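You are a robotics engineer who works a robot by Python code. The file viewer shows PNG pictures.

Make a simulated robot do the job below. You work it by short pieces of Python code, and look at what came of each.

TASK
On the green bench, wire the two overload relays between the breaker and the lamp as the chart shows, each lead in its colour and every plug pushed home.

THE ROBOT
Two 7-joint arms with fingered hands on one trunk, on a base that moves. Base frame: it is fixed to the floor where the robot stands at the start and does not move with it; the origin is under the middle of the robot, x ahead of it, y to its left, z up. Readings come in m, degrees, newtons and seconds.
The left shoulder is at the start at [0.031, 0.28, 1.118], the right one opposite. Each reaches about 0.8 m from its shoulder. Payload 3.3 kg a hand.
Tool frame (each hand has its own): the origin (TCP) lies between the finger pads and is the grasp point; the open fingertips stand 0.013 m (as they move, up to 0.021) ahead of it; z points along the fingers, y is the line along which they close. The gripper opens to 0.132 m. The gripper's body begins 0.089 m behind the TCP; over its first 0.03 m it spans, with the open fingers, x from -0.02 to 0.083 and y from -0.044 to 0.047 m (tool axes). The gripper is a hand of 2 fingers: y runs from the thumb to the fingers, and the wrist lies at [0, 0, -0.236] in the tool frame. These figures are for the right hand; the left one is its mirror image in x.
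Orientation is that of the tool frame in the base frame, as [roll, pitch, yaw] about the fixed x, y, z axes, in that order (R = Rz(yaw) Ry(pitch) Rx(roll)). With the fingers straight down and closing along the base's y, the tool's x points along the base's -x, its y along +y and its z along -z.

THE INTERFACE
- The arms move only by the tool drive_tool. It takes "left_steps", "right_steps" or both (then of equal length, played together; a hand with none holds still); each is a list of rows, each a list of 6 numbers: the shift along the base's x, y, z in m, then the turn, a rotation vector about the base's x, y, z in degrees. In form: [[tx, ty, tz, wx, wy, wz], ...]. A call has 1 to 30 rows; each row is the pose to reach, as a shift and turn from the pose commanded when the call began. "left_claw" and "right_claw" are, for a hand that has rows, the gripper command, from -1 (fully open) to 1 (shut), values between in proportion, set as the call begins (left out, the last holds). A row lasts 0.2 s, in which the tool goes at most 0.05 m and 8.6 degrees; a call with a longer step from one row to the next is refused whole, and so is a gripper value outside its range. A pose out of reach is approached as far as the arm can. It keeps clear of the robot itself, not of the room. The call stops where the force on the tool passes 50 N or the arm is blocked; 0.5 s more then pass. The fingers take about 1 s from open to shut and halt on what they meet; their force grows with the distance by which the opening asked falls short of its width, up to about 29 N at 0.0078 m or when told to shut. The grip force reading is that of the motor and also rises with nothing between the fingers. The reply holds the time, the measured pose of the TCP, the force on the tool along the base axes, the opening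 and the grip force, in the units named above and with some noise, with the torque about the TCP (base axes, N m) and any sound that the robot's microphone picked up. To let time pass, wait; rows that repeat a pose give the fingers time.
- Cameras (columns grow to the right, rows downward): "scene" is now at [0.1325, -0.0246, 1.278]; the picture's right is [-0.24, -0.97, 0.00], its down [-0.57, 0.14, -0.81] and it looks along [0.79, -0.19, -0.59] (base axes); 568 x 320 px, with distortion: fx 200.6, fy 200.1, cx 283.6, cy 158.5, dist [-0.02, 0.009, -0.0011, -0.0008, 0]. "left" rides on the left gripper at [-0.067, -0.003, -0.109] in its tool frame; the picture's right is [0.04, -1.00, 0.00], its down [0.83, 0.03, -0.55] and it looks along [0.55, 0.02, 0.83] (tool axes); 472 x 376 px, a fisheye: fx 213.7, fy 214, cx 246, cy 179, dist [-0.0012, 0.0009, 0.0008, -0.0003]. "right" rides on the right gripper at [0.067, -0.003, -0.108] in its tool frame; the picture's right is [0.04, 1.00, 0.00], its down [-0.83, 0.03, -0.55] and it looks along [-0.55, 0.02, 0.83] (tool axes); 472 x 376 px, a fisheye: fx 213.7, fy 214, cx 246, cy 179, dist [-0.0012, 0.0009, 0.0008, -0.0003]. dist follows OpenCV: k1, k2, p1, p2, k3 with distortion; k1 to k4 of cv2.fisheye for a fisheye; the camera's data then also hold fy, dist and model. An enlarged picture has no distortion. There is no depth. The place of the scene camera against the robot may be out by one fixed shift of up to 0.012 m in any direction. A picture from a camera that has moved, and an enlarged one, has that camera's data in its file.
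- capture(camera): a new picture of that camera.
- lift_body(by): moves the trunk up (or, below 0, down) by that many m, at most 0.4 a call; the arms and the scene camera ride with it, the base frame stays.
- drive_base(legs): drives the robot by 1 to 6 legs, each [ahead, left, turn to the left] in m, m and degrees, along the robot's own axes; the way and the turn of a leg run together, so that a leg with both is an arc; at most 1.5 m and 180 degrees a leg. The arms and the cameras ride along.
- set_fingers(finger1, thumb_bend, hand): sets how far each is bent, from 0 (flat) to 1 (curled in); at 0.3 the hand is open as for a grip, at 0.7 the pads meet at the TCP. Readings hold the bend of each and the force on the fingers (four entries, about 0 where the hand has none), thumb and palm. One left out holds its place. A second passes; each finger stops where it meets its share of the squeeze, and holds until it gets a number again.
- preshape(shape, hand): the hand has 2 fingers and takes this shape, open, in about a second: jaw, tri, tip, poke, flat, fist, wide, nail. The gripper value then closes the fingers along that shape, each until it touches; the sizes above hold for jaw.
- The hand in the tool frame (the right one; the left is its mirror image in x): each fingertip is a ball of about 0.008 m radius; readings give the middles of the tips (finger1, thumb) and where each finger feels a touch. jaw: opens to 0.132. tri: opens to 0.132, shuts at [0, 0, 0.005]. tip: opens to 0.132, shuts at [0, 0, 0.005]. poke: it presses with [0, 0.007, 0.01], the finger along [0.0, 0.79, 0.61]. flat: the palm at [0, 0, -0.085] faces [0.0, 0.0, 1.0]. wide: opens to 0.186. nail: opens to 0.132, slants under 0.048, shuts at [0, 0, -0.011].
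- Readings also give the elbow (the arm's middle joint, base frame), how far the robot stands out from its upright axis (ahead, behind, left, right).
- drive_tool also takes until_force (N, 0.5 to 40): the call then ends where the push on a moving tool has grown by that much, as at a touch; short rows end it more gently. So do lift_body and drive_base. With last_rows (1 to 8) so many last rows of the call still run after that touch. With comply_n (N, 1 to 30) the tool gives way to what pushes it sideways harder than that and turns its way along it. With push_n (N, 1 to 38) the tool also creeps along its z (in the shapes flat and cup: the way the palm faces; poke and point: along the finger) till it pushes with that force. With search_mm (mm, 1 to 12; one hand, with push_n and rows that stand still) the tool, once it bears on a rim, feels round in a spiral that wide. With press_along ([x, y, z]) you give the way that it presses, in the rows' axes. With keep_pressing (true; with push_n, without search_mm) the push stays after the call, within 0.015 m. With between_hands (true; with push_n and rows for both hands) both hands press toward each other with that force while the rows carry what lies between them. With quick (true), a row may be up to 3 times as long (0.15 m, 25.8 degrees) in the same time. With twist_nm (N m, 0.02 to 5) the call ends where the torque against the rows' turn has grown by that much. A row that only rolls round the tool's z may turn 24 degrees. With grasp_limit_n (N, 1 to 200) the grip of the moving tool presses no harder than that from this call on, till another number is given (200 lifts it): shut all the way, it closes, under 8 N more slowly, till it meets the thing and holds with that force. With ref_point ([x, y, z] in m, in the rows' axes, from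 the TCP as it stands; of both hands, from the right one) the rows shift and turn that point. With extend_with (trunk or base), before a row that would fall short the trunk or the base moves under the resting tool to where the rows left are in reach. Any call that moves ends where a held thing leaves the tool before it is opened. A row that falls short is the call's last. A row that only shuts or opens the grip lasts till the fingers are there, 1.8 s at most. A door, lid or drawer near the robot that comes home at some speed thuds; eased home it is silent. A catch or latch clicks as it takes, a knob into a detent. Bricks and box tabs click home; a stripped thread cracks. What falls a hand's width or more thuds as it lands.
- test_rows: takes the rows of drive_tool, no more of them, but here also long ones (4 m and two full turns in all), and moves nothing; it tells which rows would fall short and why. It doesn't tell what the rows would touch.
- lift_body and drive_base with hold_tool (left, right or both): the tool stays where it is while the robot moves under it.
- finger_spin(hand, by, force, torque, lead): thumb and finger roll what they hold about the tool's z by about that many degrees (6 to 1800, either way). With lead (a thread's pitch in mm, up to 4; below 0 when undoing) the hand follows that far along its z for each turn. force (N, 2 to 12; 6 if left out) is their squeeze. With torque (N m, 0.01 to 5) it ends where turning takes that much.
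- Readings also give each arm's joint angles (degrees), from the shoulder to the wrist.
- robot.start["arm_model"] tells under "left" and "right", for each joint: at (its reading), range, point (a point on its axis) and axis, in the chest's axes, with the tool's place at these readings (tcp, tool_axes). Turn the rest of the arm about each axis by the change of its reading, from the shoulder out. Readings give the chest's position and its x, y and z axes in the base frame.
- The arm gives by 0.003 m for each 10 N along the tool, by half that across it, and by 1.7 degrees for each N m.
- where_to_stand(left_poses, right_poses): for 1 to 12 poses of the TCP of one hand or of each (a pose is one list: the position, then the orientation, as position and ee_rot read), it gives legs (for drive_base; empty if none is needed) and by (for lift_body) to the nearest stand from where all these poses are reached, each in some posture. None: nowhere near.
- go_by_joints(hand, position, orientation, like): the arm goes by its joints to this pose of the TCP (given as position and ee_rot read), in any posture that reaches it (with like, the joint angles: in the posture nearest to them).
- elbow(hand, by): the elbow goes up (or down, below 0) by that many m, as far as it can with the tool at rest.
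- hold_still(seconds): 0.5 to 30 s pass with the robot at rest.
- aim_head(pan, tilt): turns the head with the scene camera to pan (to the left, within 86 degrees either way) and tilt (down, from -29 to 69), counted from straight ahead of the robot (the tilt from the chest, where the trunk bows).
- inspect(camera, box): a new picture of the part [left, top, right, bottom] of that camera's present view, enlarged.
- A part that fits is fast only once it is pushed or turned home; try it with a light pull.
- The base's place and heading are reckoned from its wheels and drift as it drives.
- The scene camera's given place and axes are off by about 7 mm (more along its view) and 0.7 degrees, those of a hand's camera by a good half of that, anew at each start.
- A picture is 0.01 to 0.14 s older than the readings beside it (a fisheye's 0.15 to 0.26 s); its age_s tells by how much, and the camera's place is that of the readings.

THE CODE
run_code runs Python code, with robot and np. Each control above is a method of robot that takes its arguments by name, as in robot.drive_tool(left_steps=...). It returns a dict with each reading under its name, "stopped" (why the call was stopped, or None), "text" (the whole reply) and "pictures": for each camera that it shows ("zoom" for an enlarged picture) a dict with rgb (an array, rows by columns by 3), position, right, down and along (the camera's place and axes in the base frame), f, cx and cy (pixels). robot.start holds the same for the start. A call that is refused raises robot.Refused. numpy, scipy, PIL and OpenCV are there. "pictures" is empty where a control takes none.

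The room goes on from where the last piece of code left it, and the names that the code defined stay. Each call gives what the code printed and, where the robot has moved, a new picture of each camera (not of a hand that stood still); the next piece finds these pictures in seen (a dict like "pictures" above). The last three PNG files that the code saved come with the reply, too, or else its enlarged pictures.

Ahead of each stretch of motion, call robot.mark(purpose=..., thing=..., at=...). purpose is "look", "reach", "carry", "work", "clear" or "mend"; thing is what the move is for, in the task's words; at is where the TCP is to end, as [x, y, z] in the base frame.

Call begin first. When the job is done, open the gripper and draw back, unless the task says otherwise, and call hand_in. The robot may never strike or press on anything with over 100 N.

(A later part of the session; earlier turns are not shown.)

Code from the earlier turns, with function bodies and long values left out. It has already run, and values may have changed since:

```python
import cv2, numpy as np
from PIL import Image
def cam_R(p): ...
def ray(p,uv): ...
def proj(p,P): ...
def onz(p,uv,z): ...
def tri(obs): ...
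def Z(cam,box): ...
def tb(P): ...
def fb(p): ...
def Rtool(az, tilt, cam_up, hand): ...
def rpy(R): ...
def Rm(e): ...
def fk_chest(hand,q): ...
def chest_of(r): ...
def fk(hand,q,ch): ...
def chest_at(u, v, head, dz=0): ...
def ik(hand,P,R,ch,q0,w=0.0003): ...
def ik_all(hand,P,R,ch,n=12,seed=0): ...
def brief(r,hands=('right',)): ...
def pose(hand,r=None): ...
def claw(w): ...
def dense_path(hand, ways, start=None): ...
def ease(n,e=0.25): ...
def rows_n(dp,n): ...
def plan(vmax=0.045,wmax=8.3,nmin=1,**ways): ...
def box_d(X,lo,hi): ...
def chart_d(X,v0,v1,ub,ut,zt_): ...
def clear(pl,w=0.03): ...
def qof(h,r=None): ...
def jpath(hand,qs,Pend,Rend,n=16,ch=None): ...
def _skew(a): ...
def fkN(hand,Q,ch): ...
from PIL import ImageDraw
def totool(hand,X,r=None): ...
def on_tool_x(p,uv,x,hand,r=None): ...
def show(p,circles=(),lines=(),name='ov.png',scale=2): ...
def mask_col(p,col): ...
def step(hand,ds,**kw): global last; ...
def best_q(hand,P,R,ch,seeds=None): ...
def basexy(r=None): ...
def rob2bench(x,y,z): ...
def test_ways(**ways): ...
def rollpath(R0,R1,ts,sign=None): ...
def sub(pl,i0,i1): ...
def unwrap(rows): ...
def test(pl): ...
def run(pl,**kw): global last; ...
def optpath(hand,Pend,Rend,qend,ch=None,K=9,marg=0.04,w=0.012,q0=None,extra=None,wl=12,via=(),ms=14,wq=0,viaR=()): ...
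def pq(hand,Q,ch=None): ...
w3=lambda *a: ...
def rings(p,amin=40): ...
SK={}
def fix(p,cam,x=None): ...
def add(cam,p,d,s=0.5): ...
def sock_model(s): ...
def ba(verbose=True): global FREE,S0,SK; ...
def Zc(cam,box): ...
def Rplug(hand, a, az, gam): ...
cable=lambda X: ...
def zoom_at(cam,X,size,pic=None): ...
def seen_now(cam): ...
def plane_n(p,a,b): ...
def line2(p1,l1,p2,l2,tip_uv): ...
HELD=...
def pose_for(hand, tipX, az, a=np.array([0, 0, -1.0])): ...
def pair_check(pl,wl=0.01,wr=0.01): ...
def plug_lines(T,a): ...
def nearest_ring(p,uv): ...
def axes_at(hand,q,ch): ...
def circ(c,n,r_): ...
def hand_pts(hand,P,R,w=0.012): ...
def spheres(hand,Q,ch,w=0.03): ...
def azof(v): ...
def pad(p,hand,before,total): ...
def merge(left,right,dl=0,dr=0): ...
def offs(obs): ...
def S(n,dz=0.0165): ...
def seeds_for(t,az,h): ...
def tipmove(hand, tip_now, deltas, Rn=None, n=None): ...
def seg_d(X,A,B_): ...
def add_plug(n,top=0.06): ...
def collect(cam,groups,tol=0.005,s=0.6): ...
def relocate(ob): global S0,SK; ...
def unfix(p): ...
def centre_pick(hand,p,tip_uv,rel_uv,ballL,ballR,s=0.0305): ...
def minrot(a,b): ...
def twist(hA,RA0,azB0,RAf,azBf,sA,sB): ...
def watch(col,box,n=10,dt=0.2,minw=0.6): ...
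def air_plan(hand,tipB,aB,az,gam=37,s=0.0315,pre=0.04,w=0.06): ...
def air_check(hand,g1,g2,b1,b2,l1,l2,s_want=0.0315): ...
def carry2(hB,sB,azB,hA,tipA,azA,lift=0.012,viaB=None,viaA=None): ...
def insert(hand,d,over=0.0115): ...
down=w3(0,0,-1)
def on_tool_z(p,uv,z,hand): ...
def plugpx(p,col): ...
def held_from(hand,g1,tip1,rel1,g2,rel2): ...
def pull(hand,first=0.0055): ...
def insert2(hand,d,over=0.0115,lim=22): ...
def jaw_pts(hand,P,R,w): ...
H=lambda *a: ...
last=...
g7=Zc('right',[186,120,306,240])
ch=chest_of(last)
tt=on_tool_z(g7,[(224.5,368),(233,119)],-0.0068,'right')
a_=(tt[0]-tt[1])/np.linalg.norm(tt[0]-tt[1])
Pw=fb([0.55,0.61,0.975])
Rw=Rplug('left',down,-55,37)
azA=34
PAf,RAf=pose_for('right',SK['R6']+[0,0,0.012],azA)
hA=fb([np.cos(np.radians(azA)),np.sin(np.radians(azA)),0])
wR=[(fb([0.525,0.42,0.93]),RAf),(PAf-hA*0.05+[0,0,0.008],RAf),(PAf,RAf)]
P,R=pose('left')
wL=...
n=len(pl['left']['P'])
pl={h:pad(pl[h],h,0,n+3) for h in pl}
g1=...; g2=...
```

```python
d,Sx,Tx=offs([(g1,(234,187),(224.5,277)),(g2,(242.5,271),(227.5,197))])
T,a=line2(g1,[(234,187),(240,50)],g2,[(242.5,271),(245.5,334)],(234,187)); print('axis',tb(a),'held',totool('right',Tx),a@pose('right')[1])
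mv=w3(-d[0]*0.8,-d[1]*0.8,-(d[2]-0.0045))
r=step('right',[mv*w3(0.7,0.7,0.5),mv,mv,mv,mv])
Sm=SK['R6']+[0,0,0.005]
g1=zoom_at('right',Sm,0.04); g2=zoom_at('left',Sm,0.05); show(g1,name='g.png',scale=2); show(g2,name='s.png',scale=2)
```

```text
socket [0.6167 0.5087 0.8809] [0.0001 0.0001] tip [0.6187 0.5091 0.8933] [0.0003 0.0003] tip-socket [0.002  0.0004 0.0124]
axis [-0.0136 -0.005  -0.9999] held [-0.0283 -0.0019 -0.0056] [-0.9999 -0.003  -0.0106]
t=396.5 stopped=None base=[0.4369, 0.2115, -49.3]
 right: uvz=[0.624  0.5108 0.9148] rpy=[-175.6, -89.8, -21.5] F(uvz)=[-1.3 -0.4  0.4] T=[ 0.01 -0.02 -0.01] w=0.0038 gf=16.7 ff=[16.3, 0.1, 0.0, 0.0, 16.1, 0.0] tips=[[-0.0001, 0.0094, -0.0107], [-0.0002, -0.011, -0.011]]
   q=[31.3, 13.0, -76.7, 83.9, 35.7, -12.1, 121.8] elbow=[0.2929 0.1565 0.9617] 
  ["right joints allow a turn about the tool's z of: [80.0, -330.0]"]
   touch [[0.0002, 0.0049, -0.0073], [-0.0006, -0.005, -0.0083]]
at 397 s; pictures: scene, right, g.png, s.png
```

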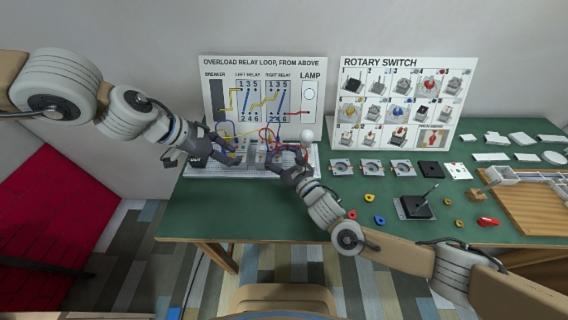

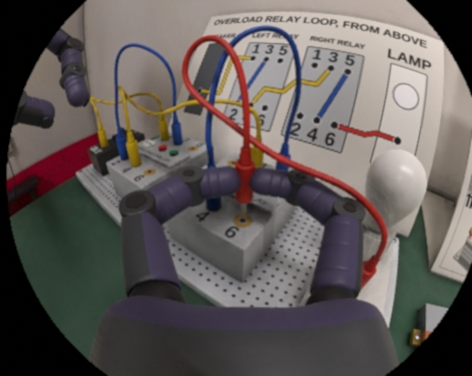

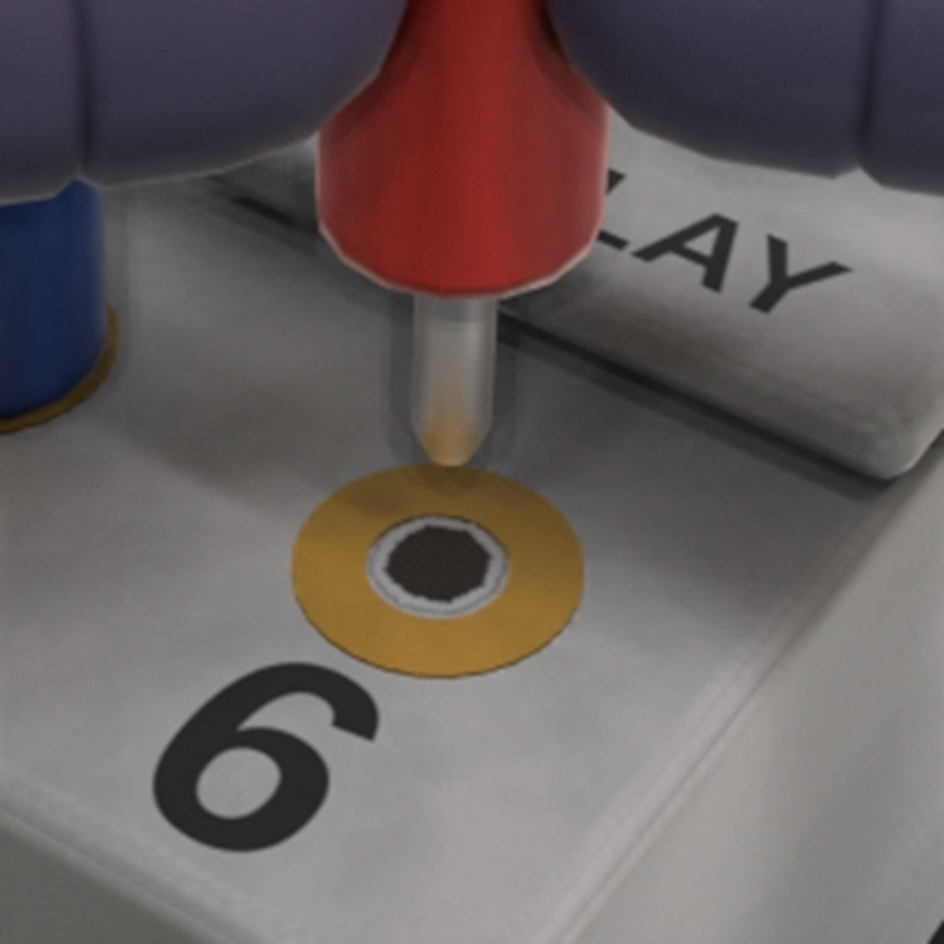

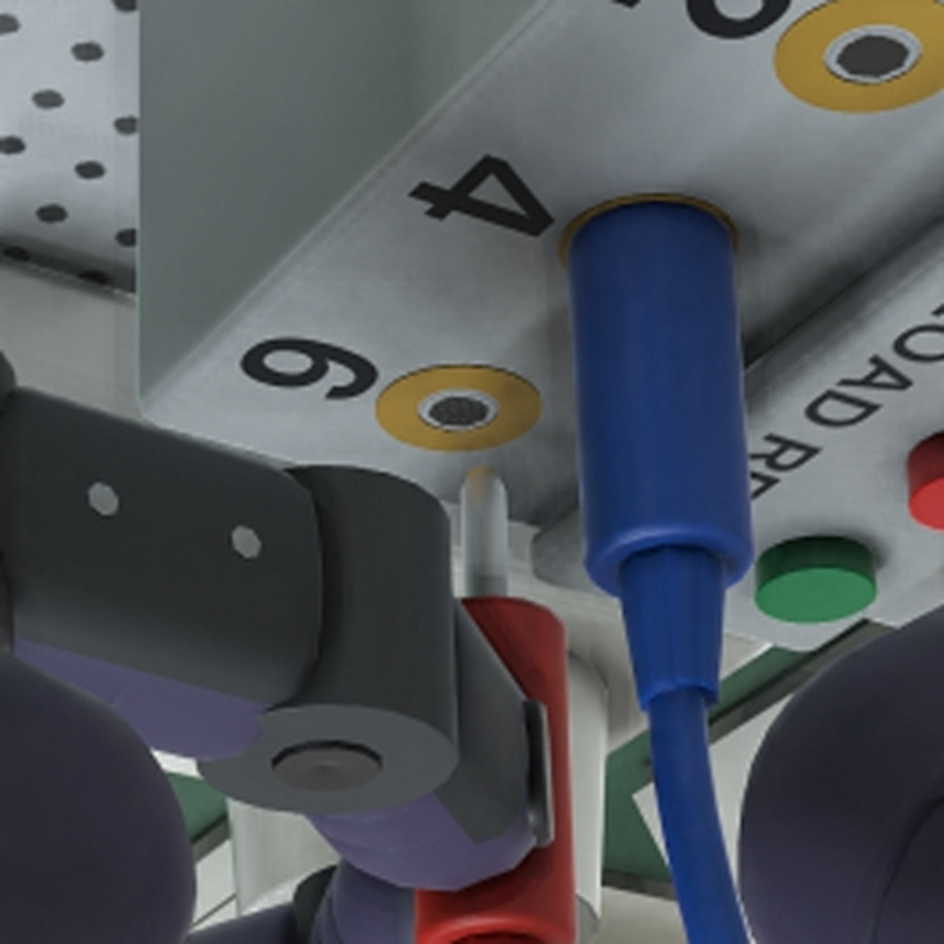

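```python
d,Sx,Tx=offs([(g1,(225,229),(219,283)),(g2,(241,235),(229.5,204.5))])
if np.abs(d[:2]).max()<0.0025:
    robot.mark(purpose='work',thing='red plug into socket 6 of the right relay',at=(pose('right')[0]-[0,0,0.019]).round(3).tolist())
    ok=insert2('right',d*w3(0.9,0.9,1),over=0.011,lim=22); print(ok)
    g1=zoom_at('right',SK['R6']+[0,0,0.01],0.07); g2=zoom_at('left',SK['R6']+[0,0,0.01],0.06); show(g1,name='g.png',scale=1); show(g2,name='s.png',scale=1)
```

```text
socket [0.6166 0.509  0.8797] [0.0003 0.0003] tip [0.6182 0.5095 0.8848] [0.0005 0.0005] tip-socket [0.0016 0.0005 0.0051]
t=398.0 stopped=None base=[0.4369, 0.2115, -49.3]
 right: uvz=[0.6217 0.5099 0.9025] rpy=[-168.7, -89.9, -28.5] F(uvz)=[ 1.3 -0.6  3.6] T=[-0.02  0.03  0.04] w=0.0033 gf=16.6 ff=[16.1, 0.1, 0.1, 0.0, 15.3, 0.1] tips=[[0.0001, 0.01, -0.0105], [-0.0002, -0.011, -0.011]]
   q=[30.1, 12.3, -76.8, 81.4, 36.2, -9.6, 122.0] elbow=[0.2898 0.1623 0.955 ] 
  ["right joints allow a turn about the tool's z of: [80.0, -330.0]"]
   touch [[-0.0007, 0.0049, -0.0068], [0.0004, -0.0046, -0.0074]]
depth 0.007197530012692854
t=399.5 stopped=None base=[0.4369, 0.2116, -49.3]
 right: uvz=[0.6229 0.5115 0.8954] rpy=[-50.8, -89.7, -146.1] F(uvz)=[-1.3 -1.8 11.4] T=[-0.13  0.12  0.01] w=0.0032 gf=22.4 ff=[22.8, 0.1, 0.0, 0.0, 21.3, 0.1] tips=[[0.0001, 0.01, -0.0105], [-0.0003, -0.0107, -0.0113]]
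   q=[29.7, 11.3, -76.4, 78.6, 36.1, -7.5, 122.8] elbow=[0.2859 0.1675 0.9568] 
  ["right joints allow a turn about the tool's z of: [80.0, -340.0]", 'heard: snap']
   touch [[-0.0005, 0.005, -0.0069], [0.0006, -0.0046, -0.0084]]
depth 0.01429753001269285
True
at 399 s; pictures: scene, right, g.png, s.png
```

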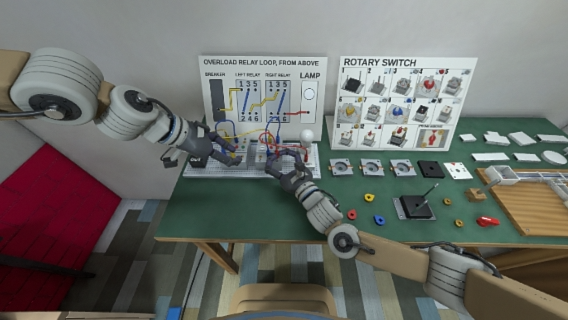

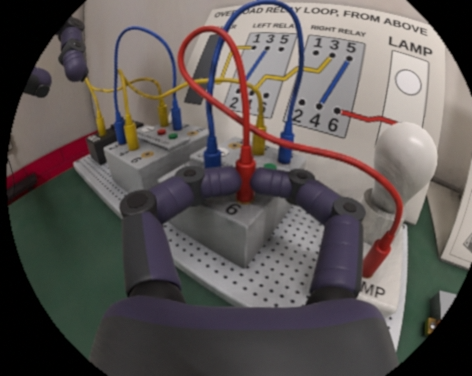

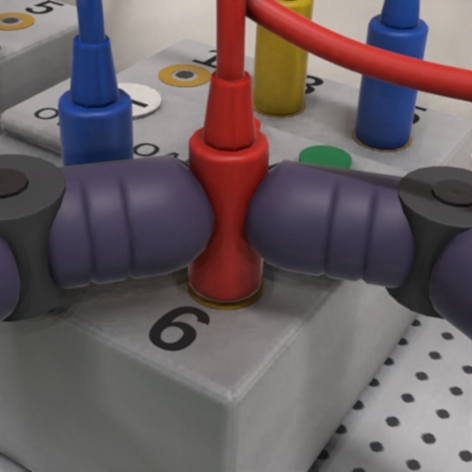

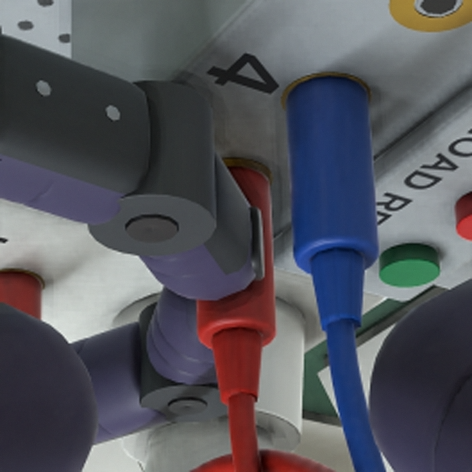

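```python
r=pull('right',0.006)
g1=zoom_at('right',SK['R6']+[0,0,0.01],0.05); g2=zoom_at('left',SK['R6']+[0,0,0.01],0.06); show(g1,name='g.png',scale=2); show(g2,name='s.png',scale=1)
g3=zoom_at('scene',fb([0.62,0.48,0.93]),0.16); show(g3,name='o1.png',scale=2)
```

```text
t=400.3 stopped=None base=[0.437, 0.2115, -49.3]
 right: uvz=[0.6227 0.5112 0.8957] rpy=[-171.3, -89.6, -25.7] F(uvz)=[0.  0.5 0.8] T=[-0.04  0.02 -0.01] w=0.0029 gf=21.9 ff=[22.4, 0.1, 0.1, 0.1, 22.2, 0.0] tips=[[0.0001, 0.01, -0.0105], [-0.0003, -0.0107, -0.0113]]
   q=[29.7, 11.7, -76.4, 79.7, 35.8, -8.4, 122.4] elbow=[0.2864 0.1595 0.9558] 
  ["right joints allow a turn about the tool's z of: [80.0, -340.0]"]
   touch [[-0.0002, 0.0053, -0.0079], [-0.0007, -0.0057, -0.0073]]
t=401.2 stopped=None base=[0.437, 0.2115, -49.3]
 right: uvz=[0.6221 0.5111 0.8961] rpy=[-174.3, -89.8, -22.7] F(uvz)=[ 0.4  0.5 -4.5] T=[ 0.01 -0.06  0.02] w=0.0028 gf=22.9 ff=[23.0, 0.2, 0.1, 0.0, 21.7, 0.1] tips=[[0.0001, 0.01, -0.0105], [-0.0003, -0.0107, -0.0113]]
   q=[29.6, 11.8, -76.4, 80.0, 35.9, -8.4, 122.1] elbow=[0.2878 0.1634 0.9562] 
  ["right joints allow a turn about the tool's z of: [80.0, -340.0]"]
   touch [[-0.0006, 0.0048, -0.0066], [-0.0013, -0.0056, -0.0069]]
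raised 0.008
at 401 s; pictures: scene, right, g.png, s.png, o1.png
```

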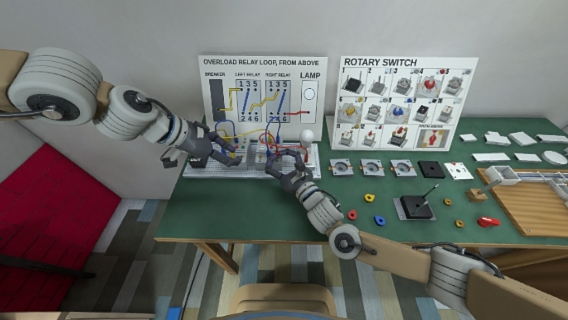

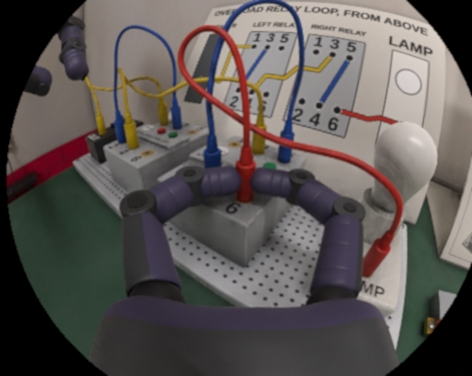

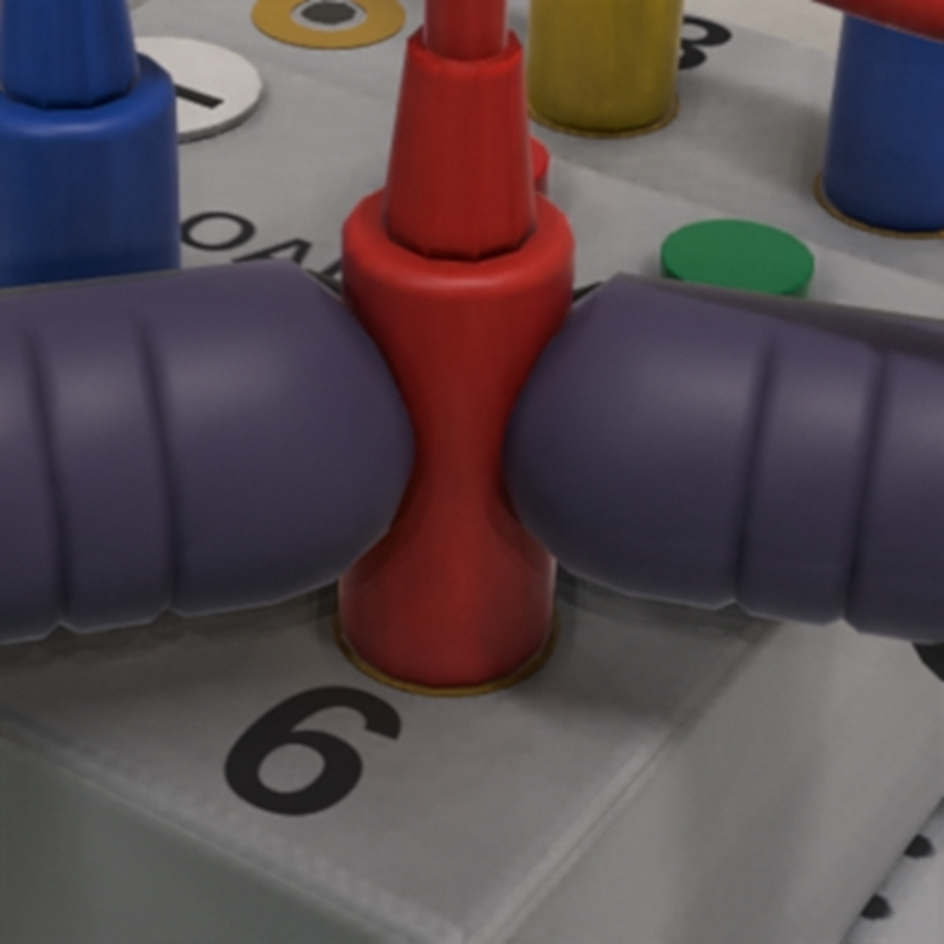

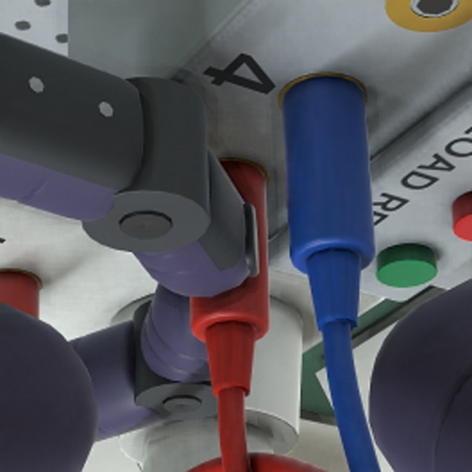

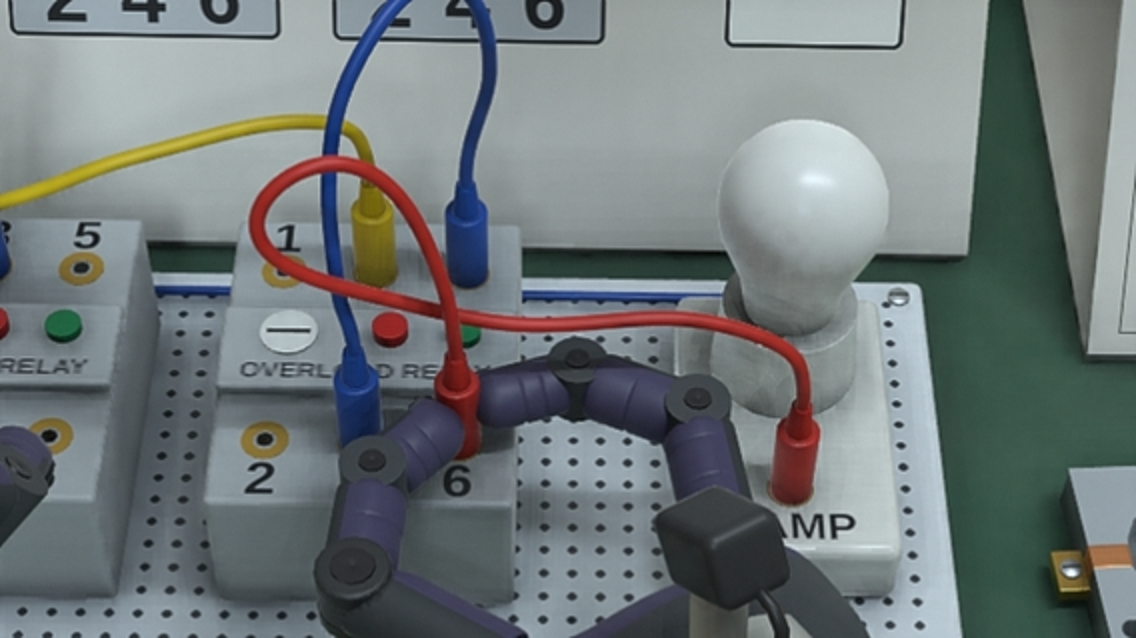

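```python
Pe=fb([0.465,0.385,0.945])
robot.mark(purpose='clear',thing='red plug in socket 6 of the right relay; the finished wiring',at=Pe.round(3).tolist())
r=step('right',[[0,0,-0.001],[0,0,-0.001],[0,0,-0.001]],right_claw=claw(0.015))
P,R=pose('right'); Pl_,Rl_=pose('left')
pl=merge(([(Pl_-Rl_[:,2]*0.02+fb([-0.025,0.015,0]),Rl_)],dict(vmax=0.012)),([(P-R[:,2]*0.03+[0,0,0.002],R),(P-R[:,2]*0.085+[0,0,0.015],R)],dict(vmax=0.018)),0,0)
clear(pl,0.016)
if test(pl): run(pl)
P,R=pose('right'); Pl_,Rl_=pose('left')
pl=merge(([(fb([0.462,0.675,1.0]),Rl_)],dict(vmax=0.018)),([(Pe,R)],dict(vmax=0.025)),0,0)
clear(pl,0.12); pair_check(pl,0.12,0.12)
ok=test(pl)
```

```text
t=402.3 stopped=None base=[0.4369, 0.2115, -49.3]
 right: uvz=[0.6222 0.5112 0.8974] rpy=[-166.1, -89.8, -30.9] F(uvz)=[ 0.1 -0.2 -1.4] T=[ 0.01  0.   -0.03] w=0.0146 gf=0.0 ff=[0.0, 0.0, 0.0, 0.1, 0.0, 0.0] tips=[[0.0004, 0.0159, -0.0097], [0.0002, -0.0165, -0.0108]]
   q=[29.6, 11.9, -76.4, 80.2, 36.0, -8.5, 122.1] elbow=[0.2878 0.1634 0.9562] 
  ["right joints allow a turn about the tool's z of: [80.0, -340.0]"]
   touch None
left clear {'arch2': (0.024, 0, 3), 'plugL4': (0.054, 0, 3), 'arch3': (0.033, 0, 3)}
right clear {'bench': (0.032, 0, 12), 'bulb': (0.039, 0, 4), 'Rrelay': (0.006, 0, 1), 'Rmid': (0.003, 0, 0), 'lamp': (0.029, 0, 4), 'board': (0.04, 0, 9), 'plugR3': (0.056, 0, 0), 'plugR5': (0.045, 0, 0), 'plugR4': (0.005, 0, 1), 'arch4': (0.036, 0, 1), 'cams': (0.031, 1, 12), 'plugLAMP': (0.015, 0, 4)}
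6 rows: ['every row is in reach', 'left fingertips at the last pose, as now bent (base frame): [[0.801, -0.002, 0.986], [0.836, -0.011, 0.986]]']
t=403.8 stopped=None base=[0.4369, 0.2115, -49.3]
 left: uvz=[0.5171 0.6355 0.9887] rpy=[-179.9, -37.3, -106.1] F(uvz)=[ 0.6 -0.4 -0.4] T=[ 0.02 -0.    0.01] w=0.0211 gf=0.1 ff=[0.0, 0.0, 0.1, 0.0, 0.1, 0.0] tips=[[-0.0004, 0.018, 0.0053], [0.0, -0.0182, 0.0039]]
   q=[115.7, 48.3, -117.5, 124.7, -38.1, -3.7, 18.3] elbow=[0.3163 0.9569 1.2877]
 right: uvz=[0.5513 0.4618 0.912 ] rpy=[-173.5, -89.7, -23.5] F(uvz)=[-0.  -0.2  0.6] T=[-0.    0.04  0.02] w=0.0154 gf=0.0 ff=[0.0, 0.1, 0.0, 0.1, 0.1, 0.0] tips=[[0.0004, 0.0159, -0.0097], [0.0004, -0.0163, -0.0119]]
   q=[21.9, 24.4, -79.9, 102.1, 43.2, -12.0, 113.2] elbow=[0.2463 0.0996 0.9544] 
  ["left joints allow a turn about the tool's z of: [190.0, -150.0]", "right joints allow a turn about the tool's z of: [90.0, -300.0]"]
   touch left None
   touch right None
left clear {'plugL2': (0.057, 0, 1), 'arch2': (0.02, 0, 1), 'arch3': (0.046, 0, 1)}
right clear {'bench': (0.053, 0, 9), 'lamp': (0.054, 0, 0), 'cams': (0.055, 0, 11), 'plugLAMP': (0.036, 0, 0)}
hand gap, relief distance, cord needed: [(0.098, 0.206, 0.257), (0.134, 0.249, 0.3), (0.171, 0.29, 0.341)]
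6 rows: ['every row is in reach', 'left fingertips at the last pose, as now bent (base frame): [[0.797, 0.066, 0.997], [0.832, 0.057, 0.998]]']
at 404 s; pictures: scene, right, left
```

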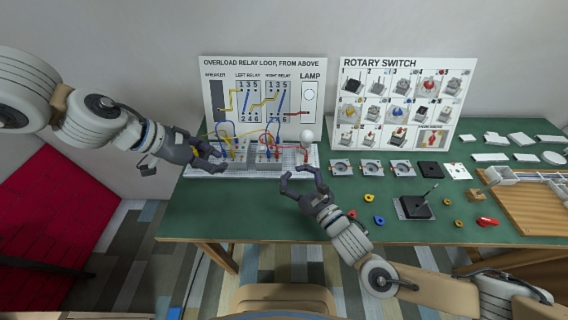

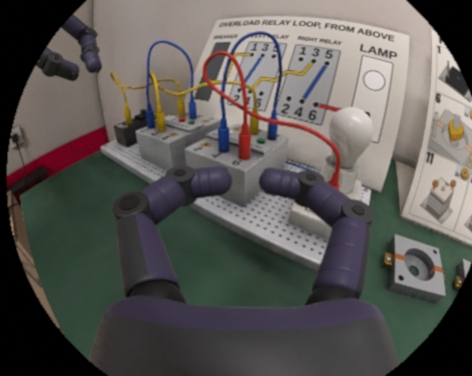

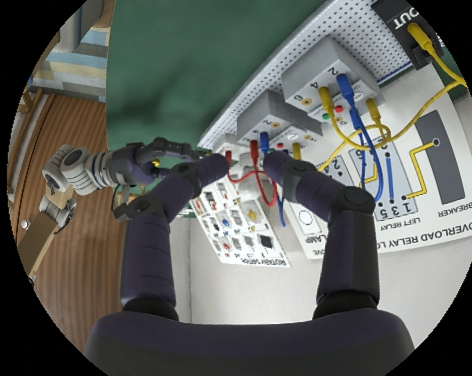

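```python
run(pl,left_claw=-1.0,right_claw=-1.0)
last=robot.hold_still(seconds=2)
a_=zoom_at('scene',fb([0.645,0.695,0.91]),0.13); show(a_,name='s.png',scale=2)
b_=zoom_at('scene',fb([0.645,0.49,0.90]),0.13); show(b_,name='g.png',scale=2)
c_=Zc('scene',[196,52,330,128]); show(c_,name='o1.png',scale=2)
```

```text
t=405.4 stopped=None base=[0.437, 0.2115, -49.3]
 left: uvz=[0.4625 0.6745 1.0007] rpy=[-179.9, -37.3, -106.2] F(uvz)=[-0.4  0.1 -0.6] T=[0.04 0.   0.02] w=0.1318 gf=0.0 ff=[0.1, 0.0, 0.0, 0.0, 0.0, 0.0] tips=[[-0.0003, 0.074, 0.0046], [0.0004, -0.0754, 0.0052]]
   q=[121.8, 62.0, -117.6, 137.6, -44.0, -2.4, 18.3] elbow=[0.2582 1.0041 1.2769]
 right: uvz=[0.466  0.3857 0.9457] rpy=[-172.5, -89.7, -24.4] F(uvz)=[ 0.4 -0.   0.2] T=[ 0.   -0.04 -0.01] w=0.1311 gf=0.1 ff=[0.0, 0.0, 0.0, 0.0, 0.0, 0.0] tips=[[-0.0004, 0.0733, 0.0049], [0.0004, -0.0753, 0.0051]]
   q=[12.1, 42.3, -85.0, 127.1, 52.3, -9.0, 102.0] elbow=[0.1938 0.0185 0.9784] 
  ["left joints allow a turn about the tool's z of: [190.0, -150.0]", "right joints allow a turn about the tool's z of: [70.0, -270.0]"]
   touch left None
   touch right None
at 407 s; pictures: scene, right, left, s.png, g.png, o1.png
```

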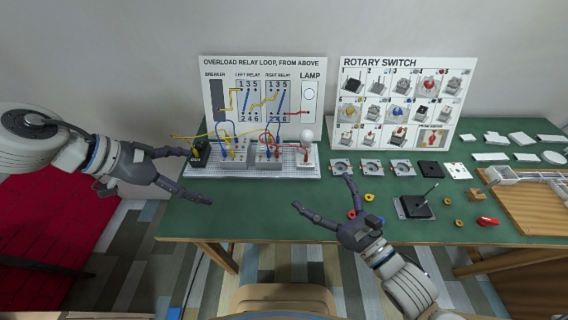

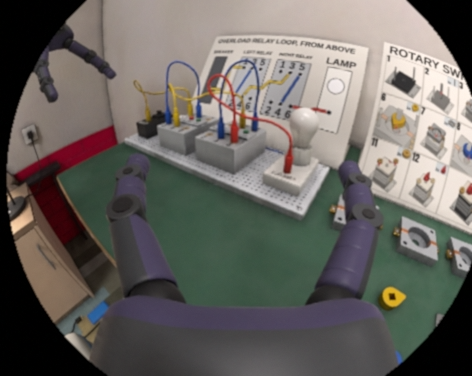

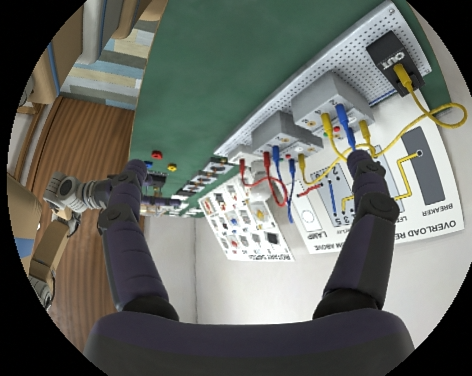

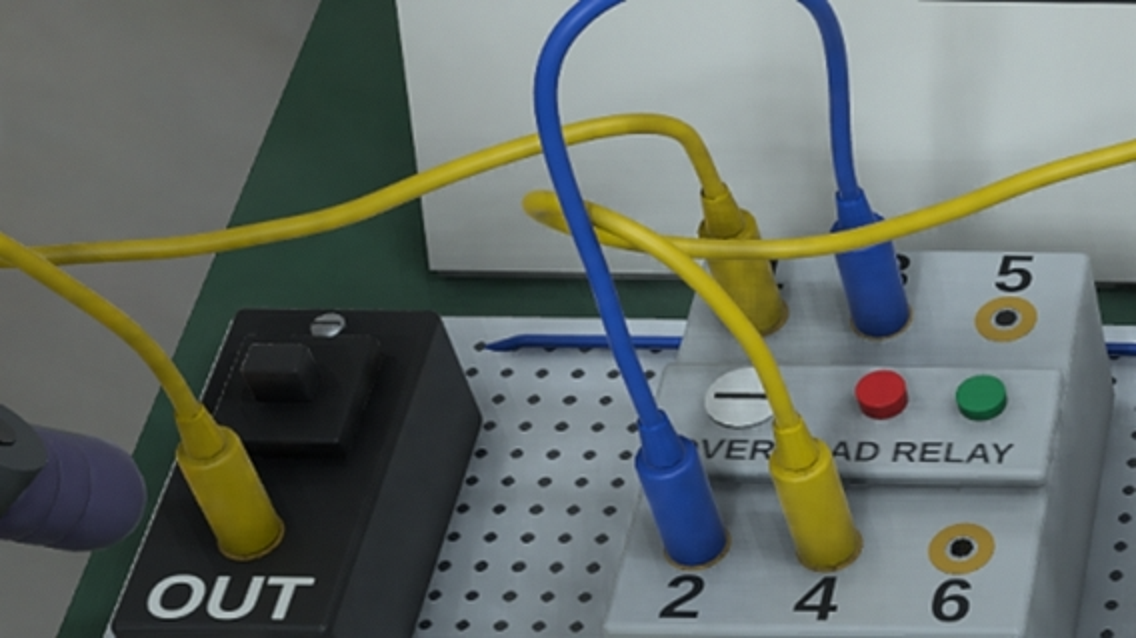

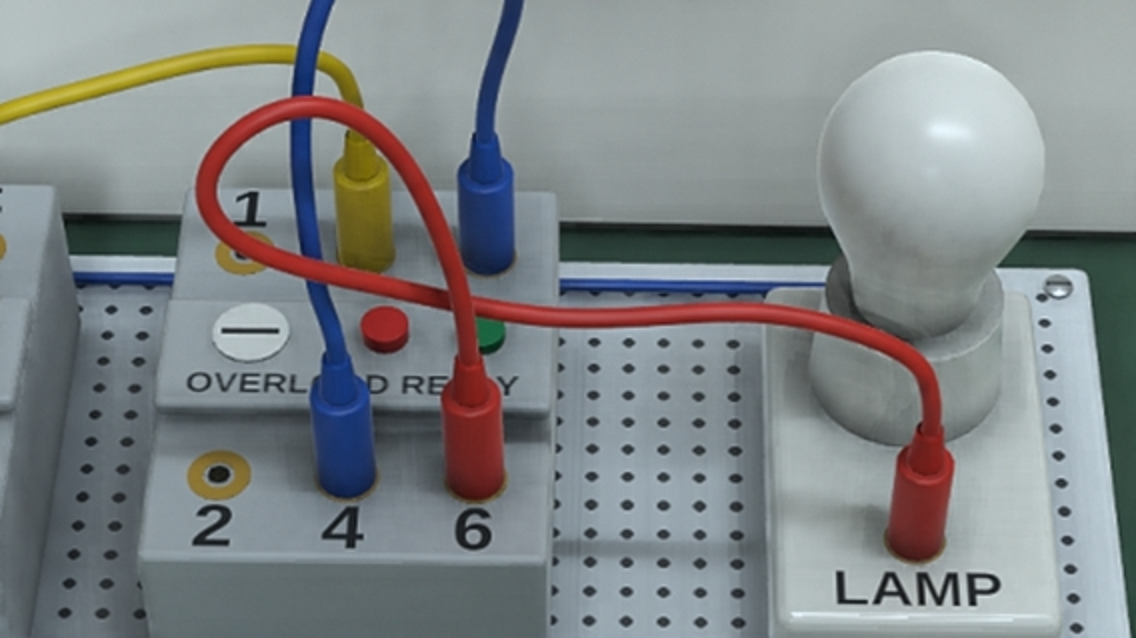

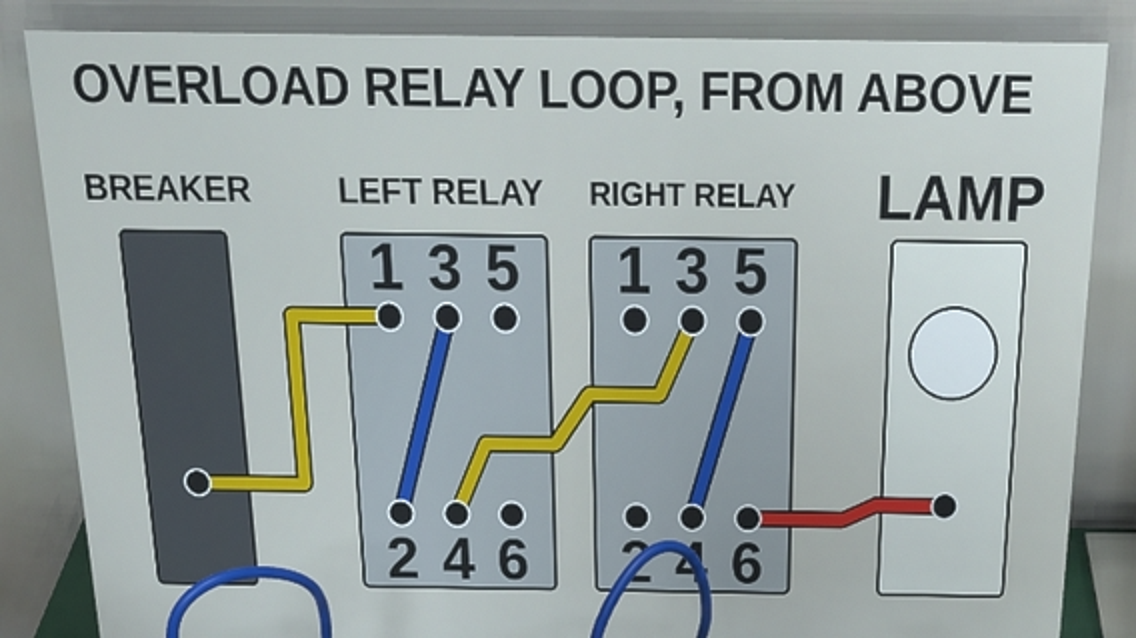

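```python
ims=[]
for cam,n in [('left','OUT'),('left','L1'),('left','L2'),('right','L3'),('left','L4'),('left','R3'),('right','R5'),('right','R4'),('right','R6'),('right','LAMP')]:
    p=zoom_at(cam,SK[n]+[0,0,0.008],0.035); im=Image.fromarray(np.array(p['rgb']).astype(np.uint8)).resize((340,340),Image.BICUBIC)
    if cam=='left': im=im.rotate(180)
    ImageDraw.Draw(im).text((6,6),n,fill=(255,0,255)); ims.append(np.array(im))
Image.fromarray(np.vstack([np.hstack(ims[:5]),np.hstack(ims[5:])])).save('g.png')
b_=Zc('scene',[320,120,568,260]); show(b_,name='s.png',scale=2)
```

```text
at 407 s; pictures: g.png, s.png
```

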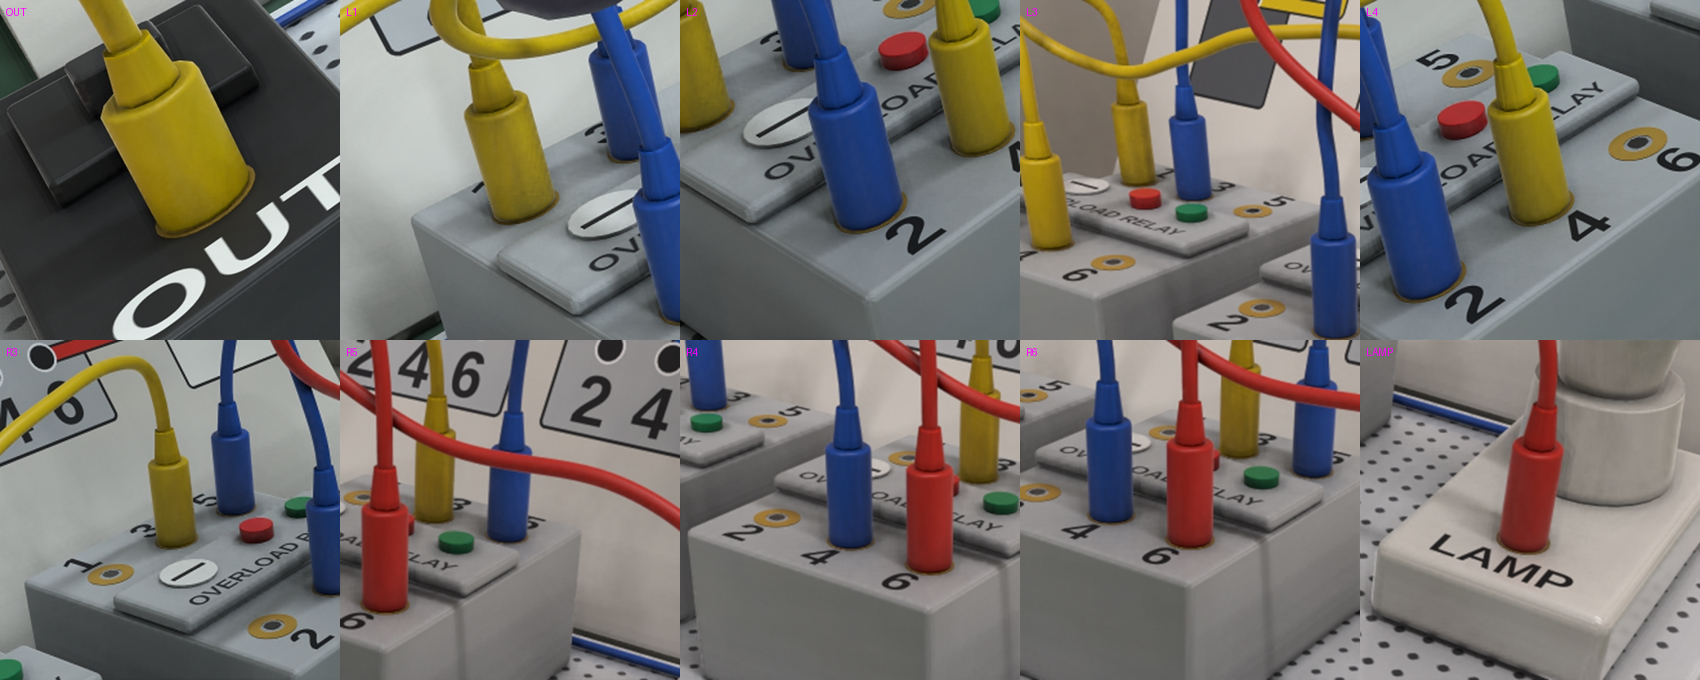

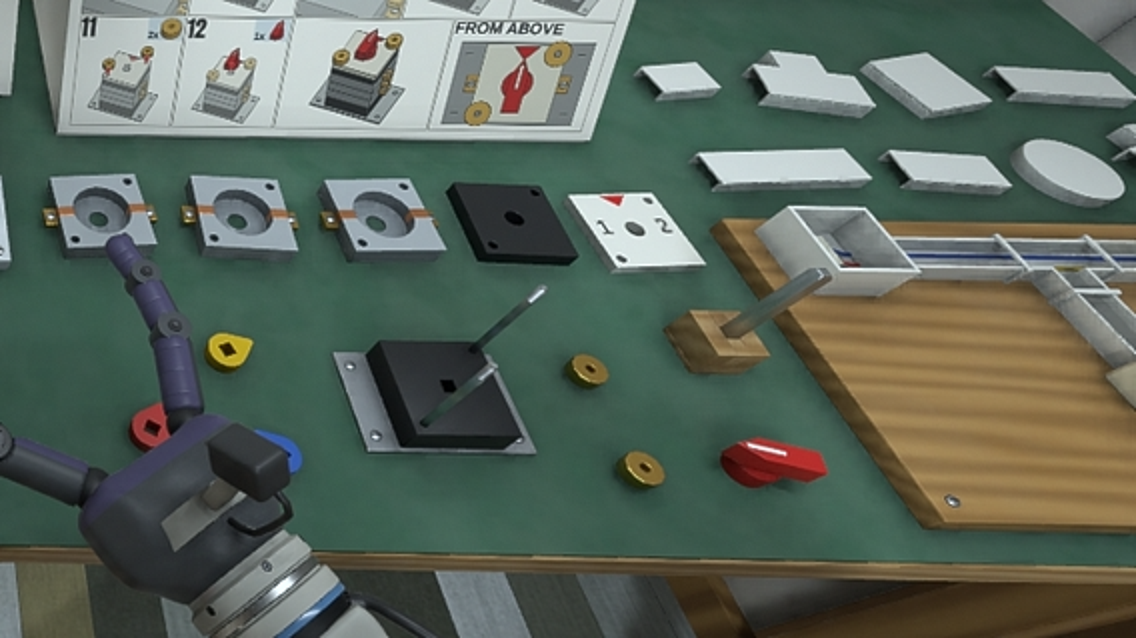

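Request:
hand_in()

```text
Handed in.
```

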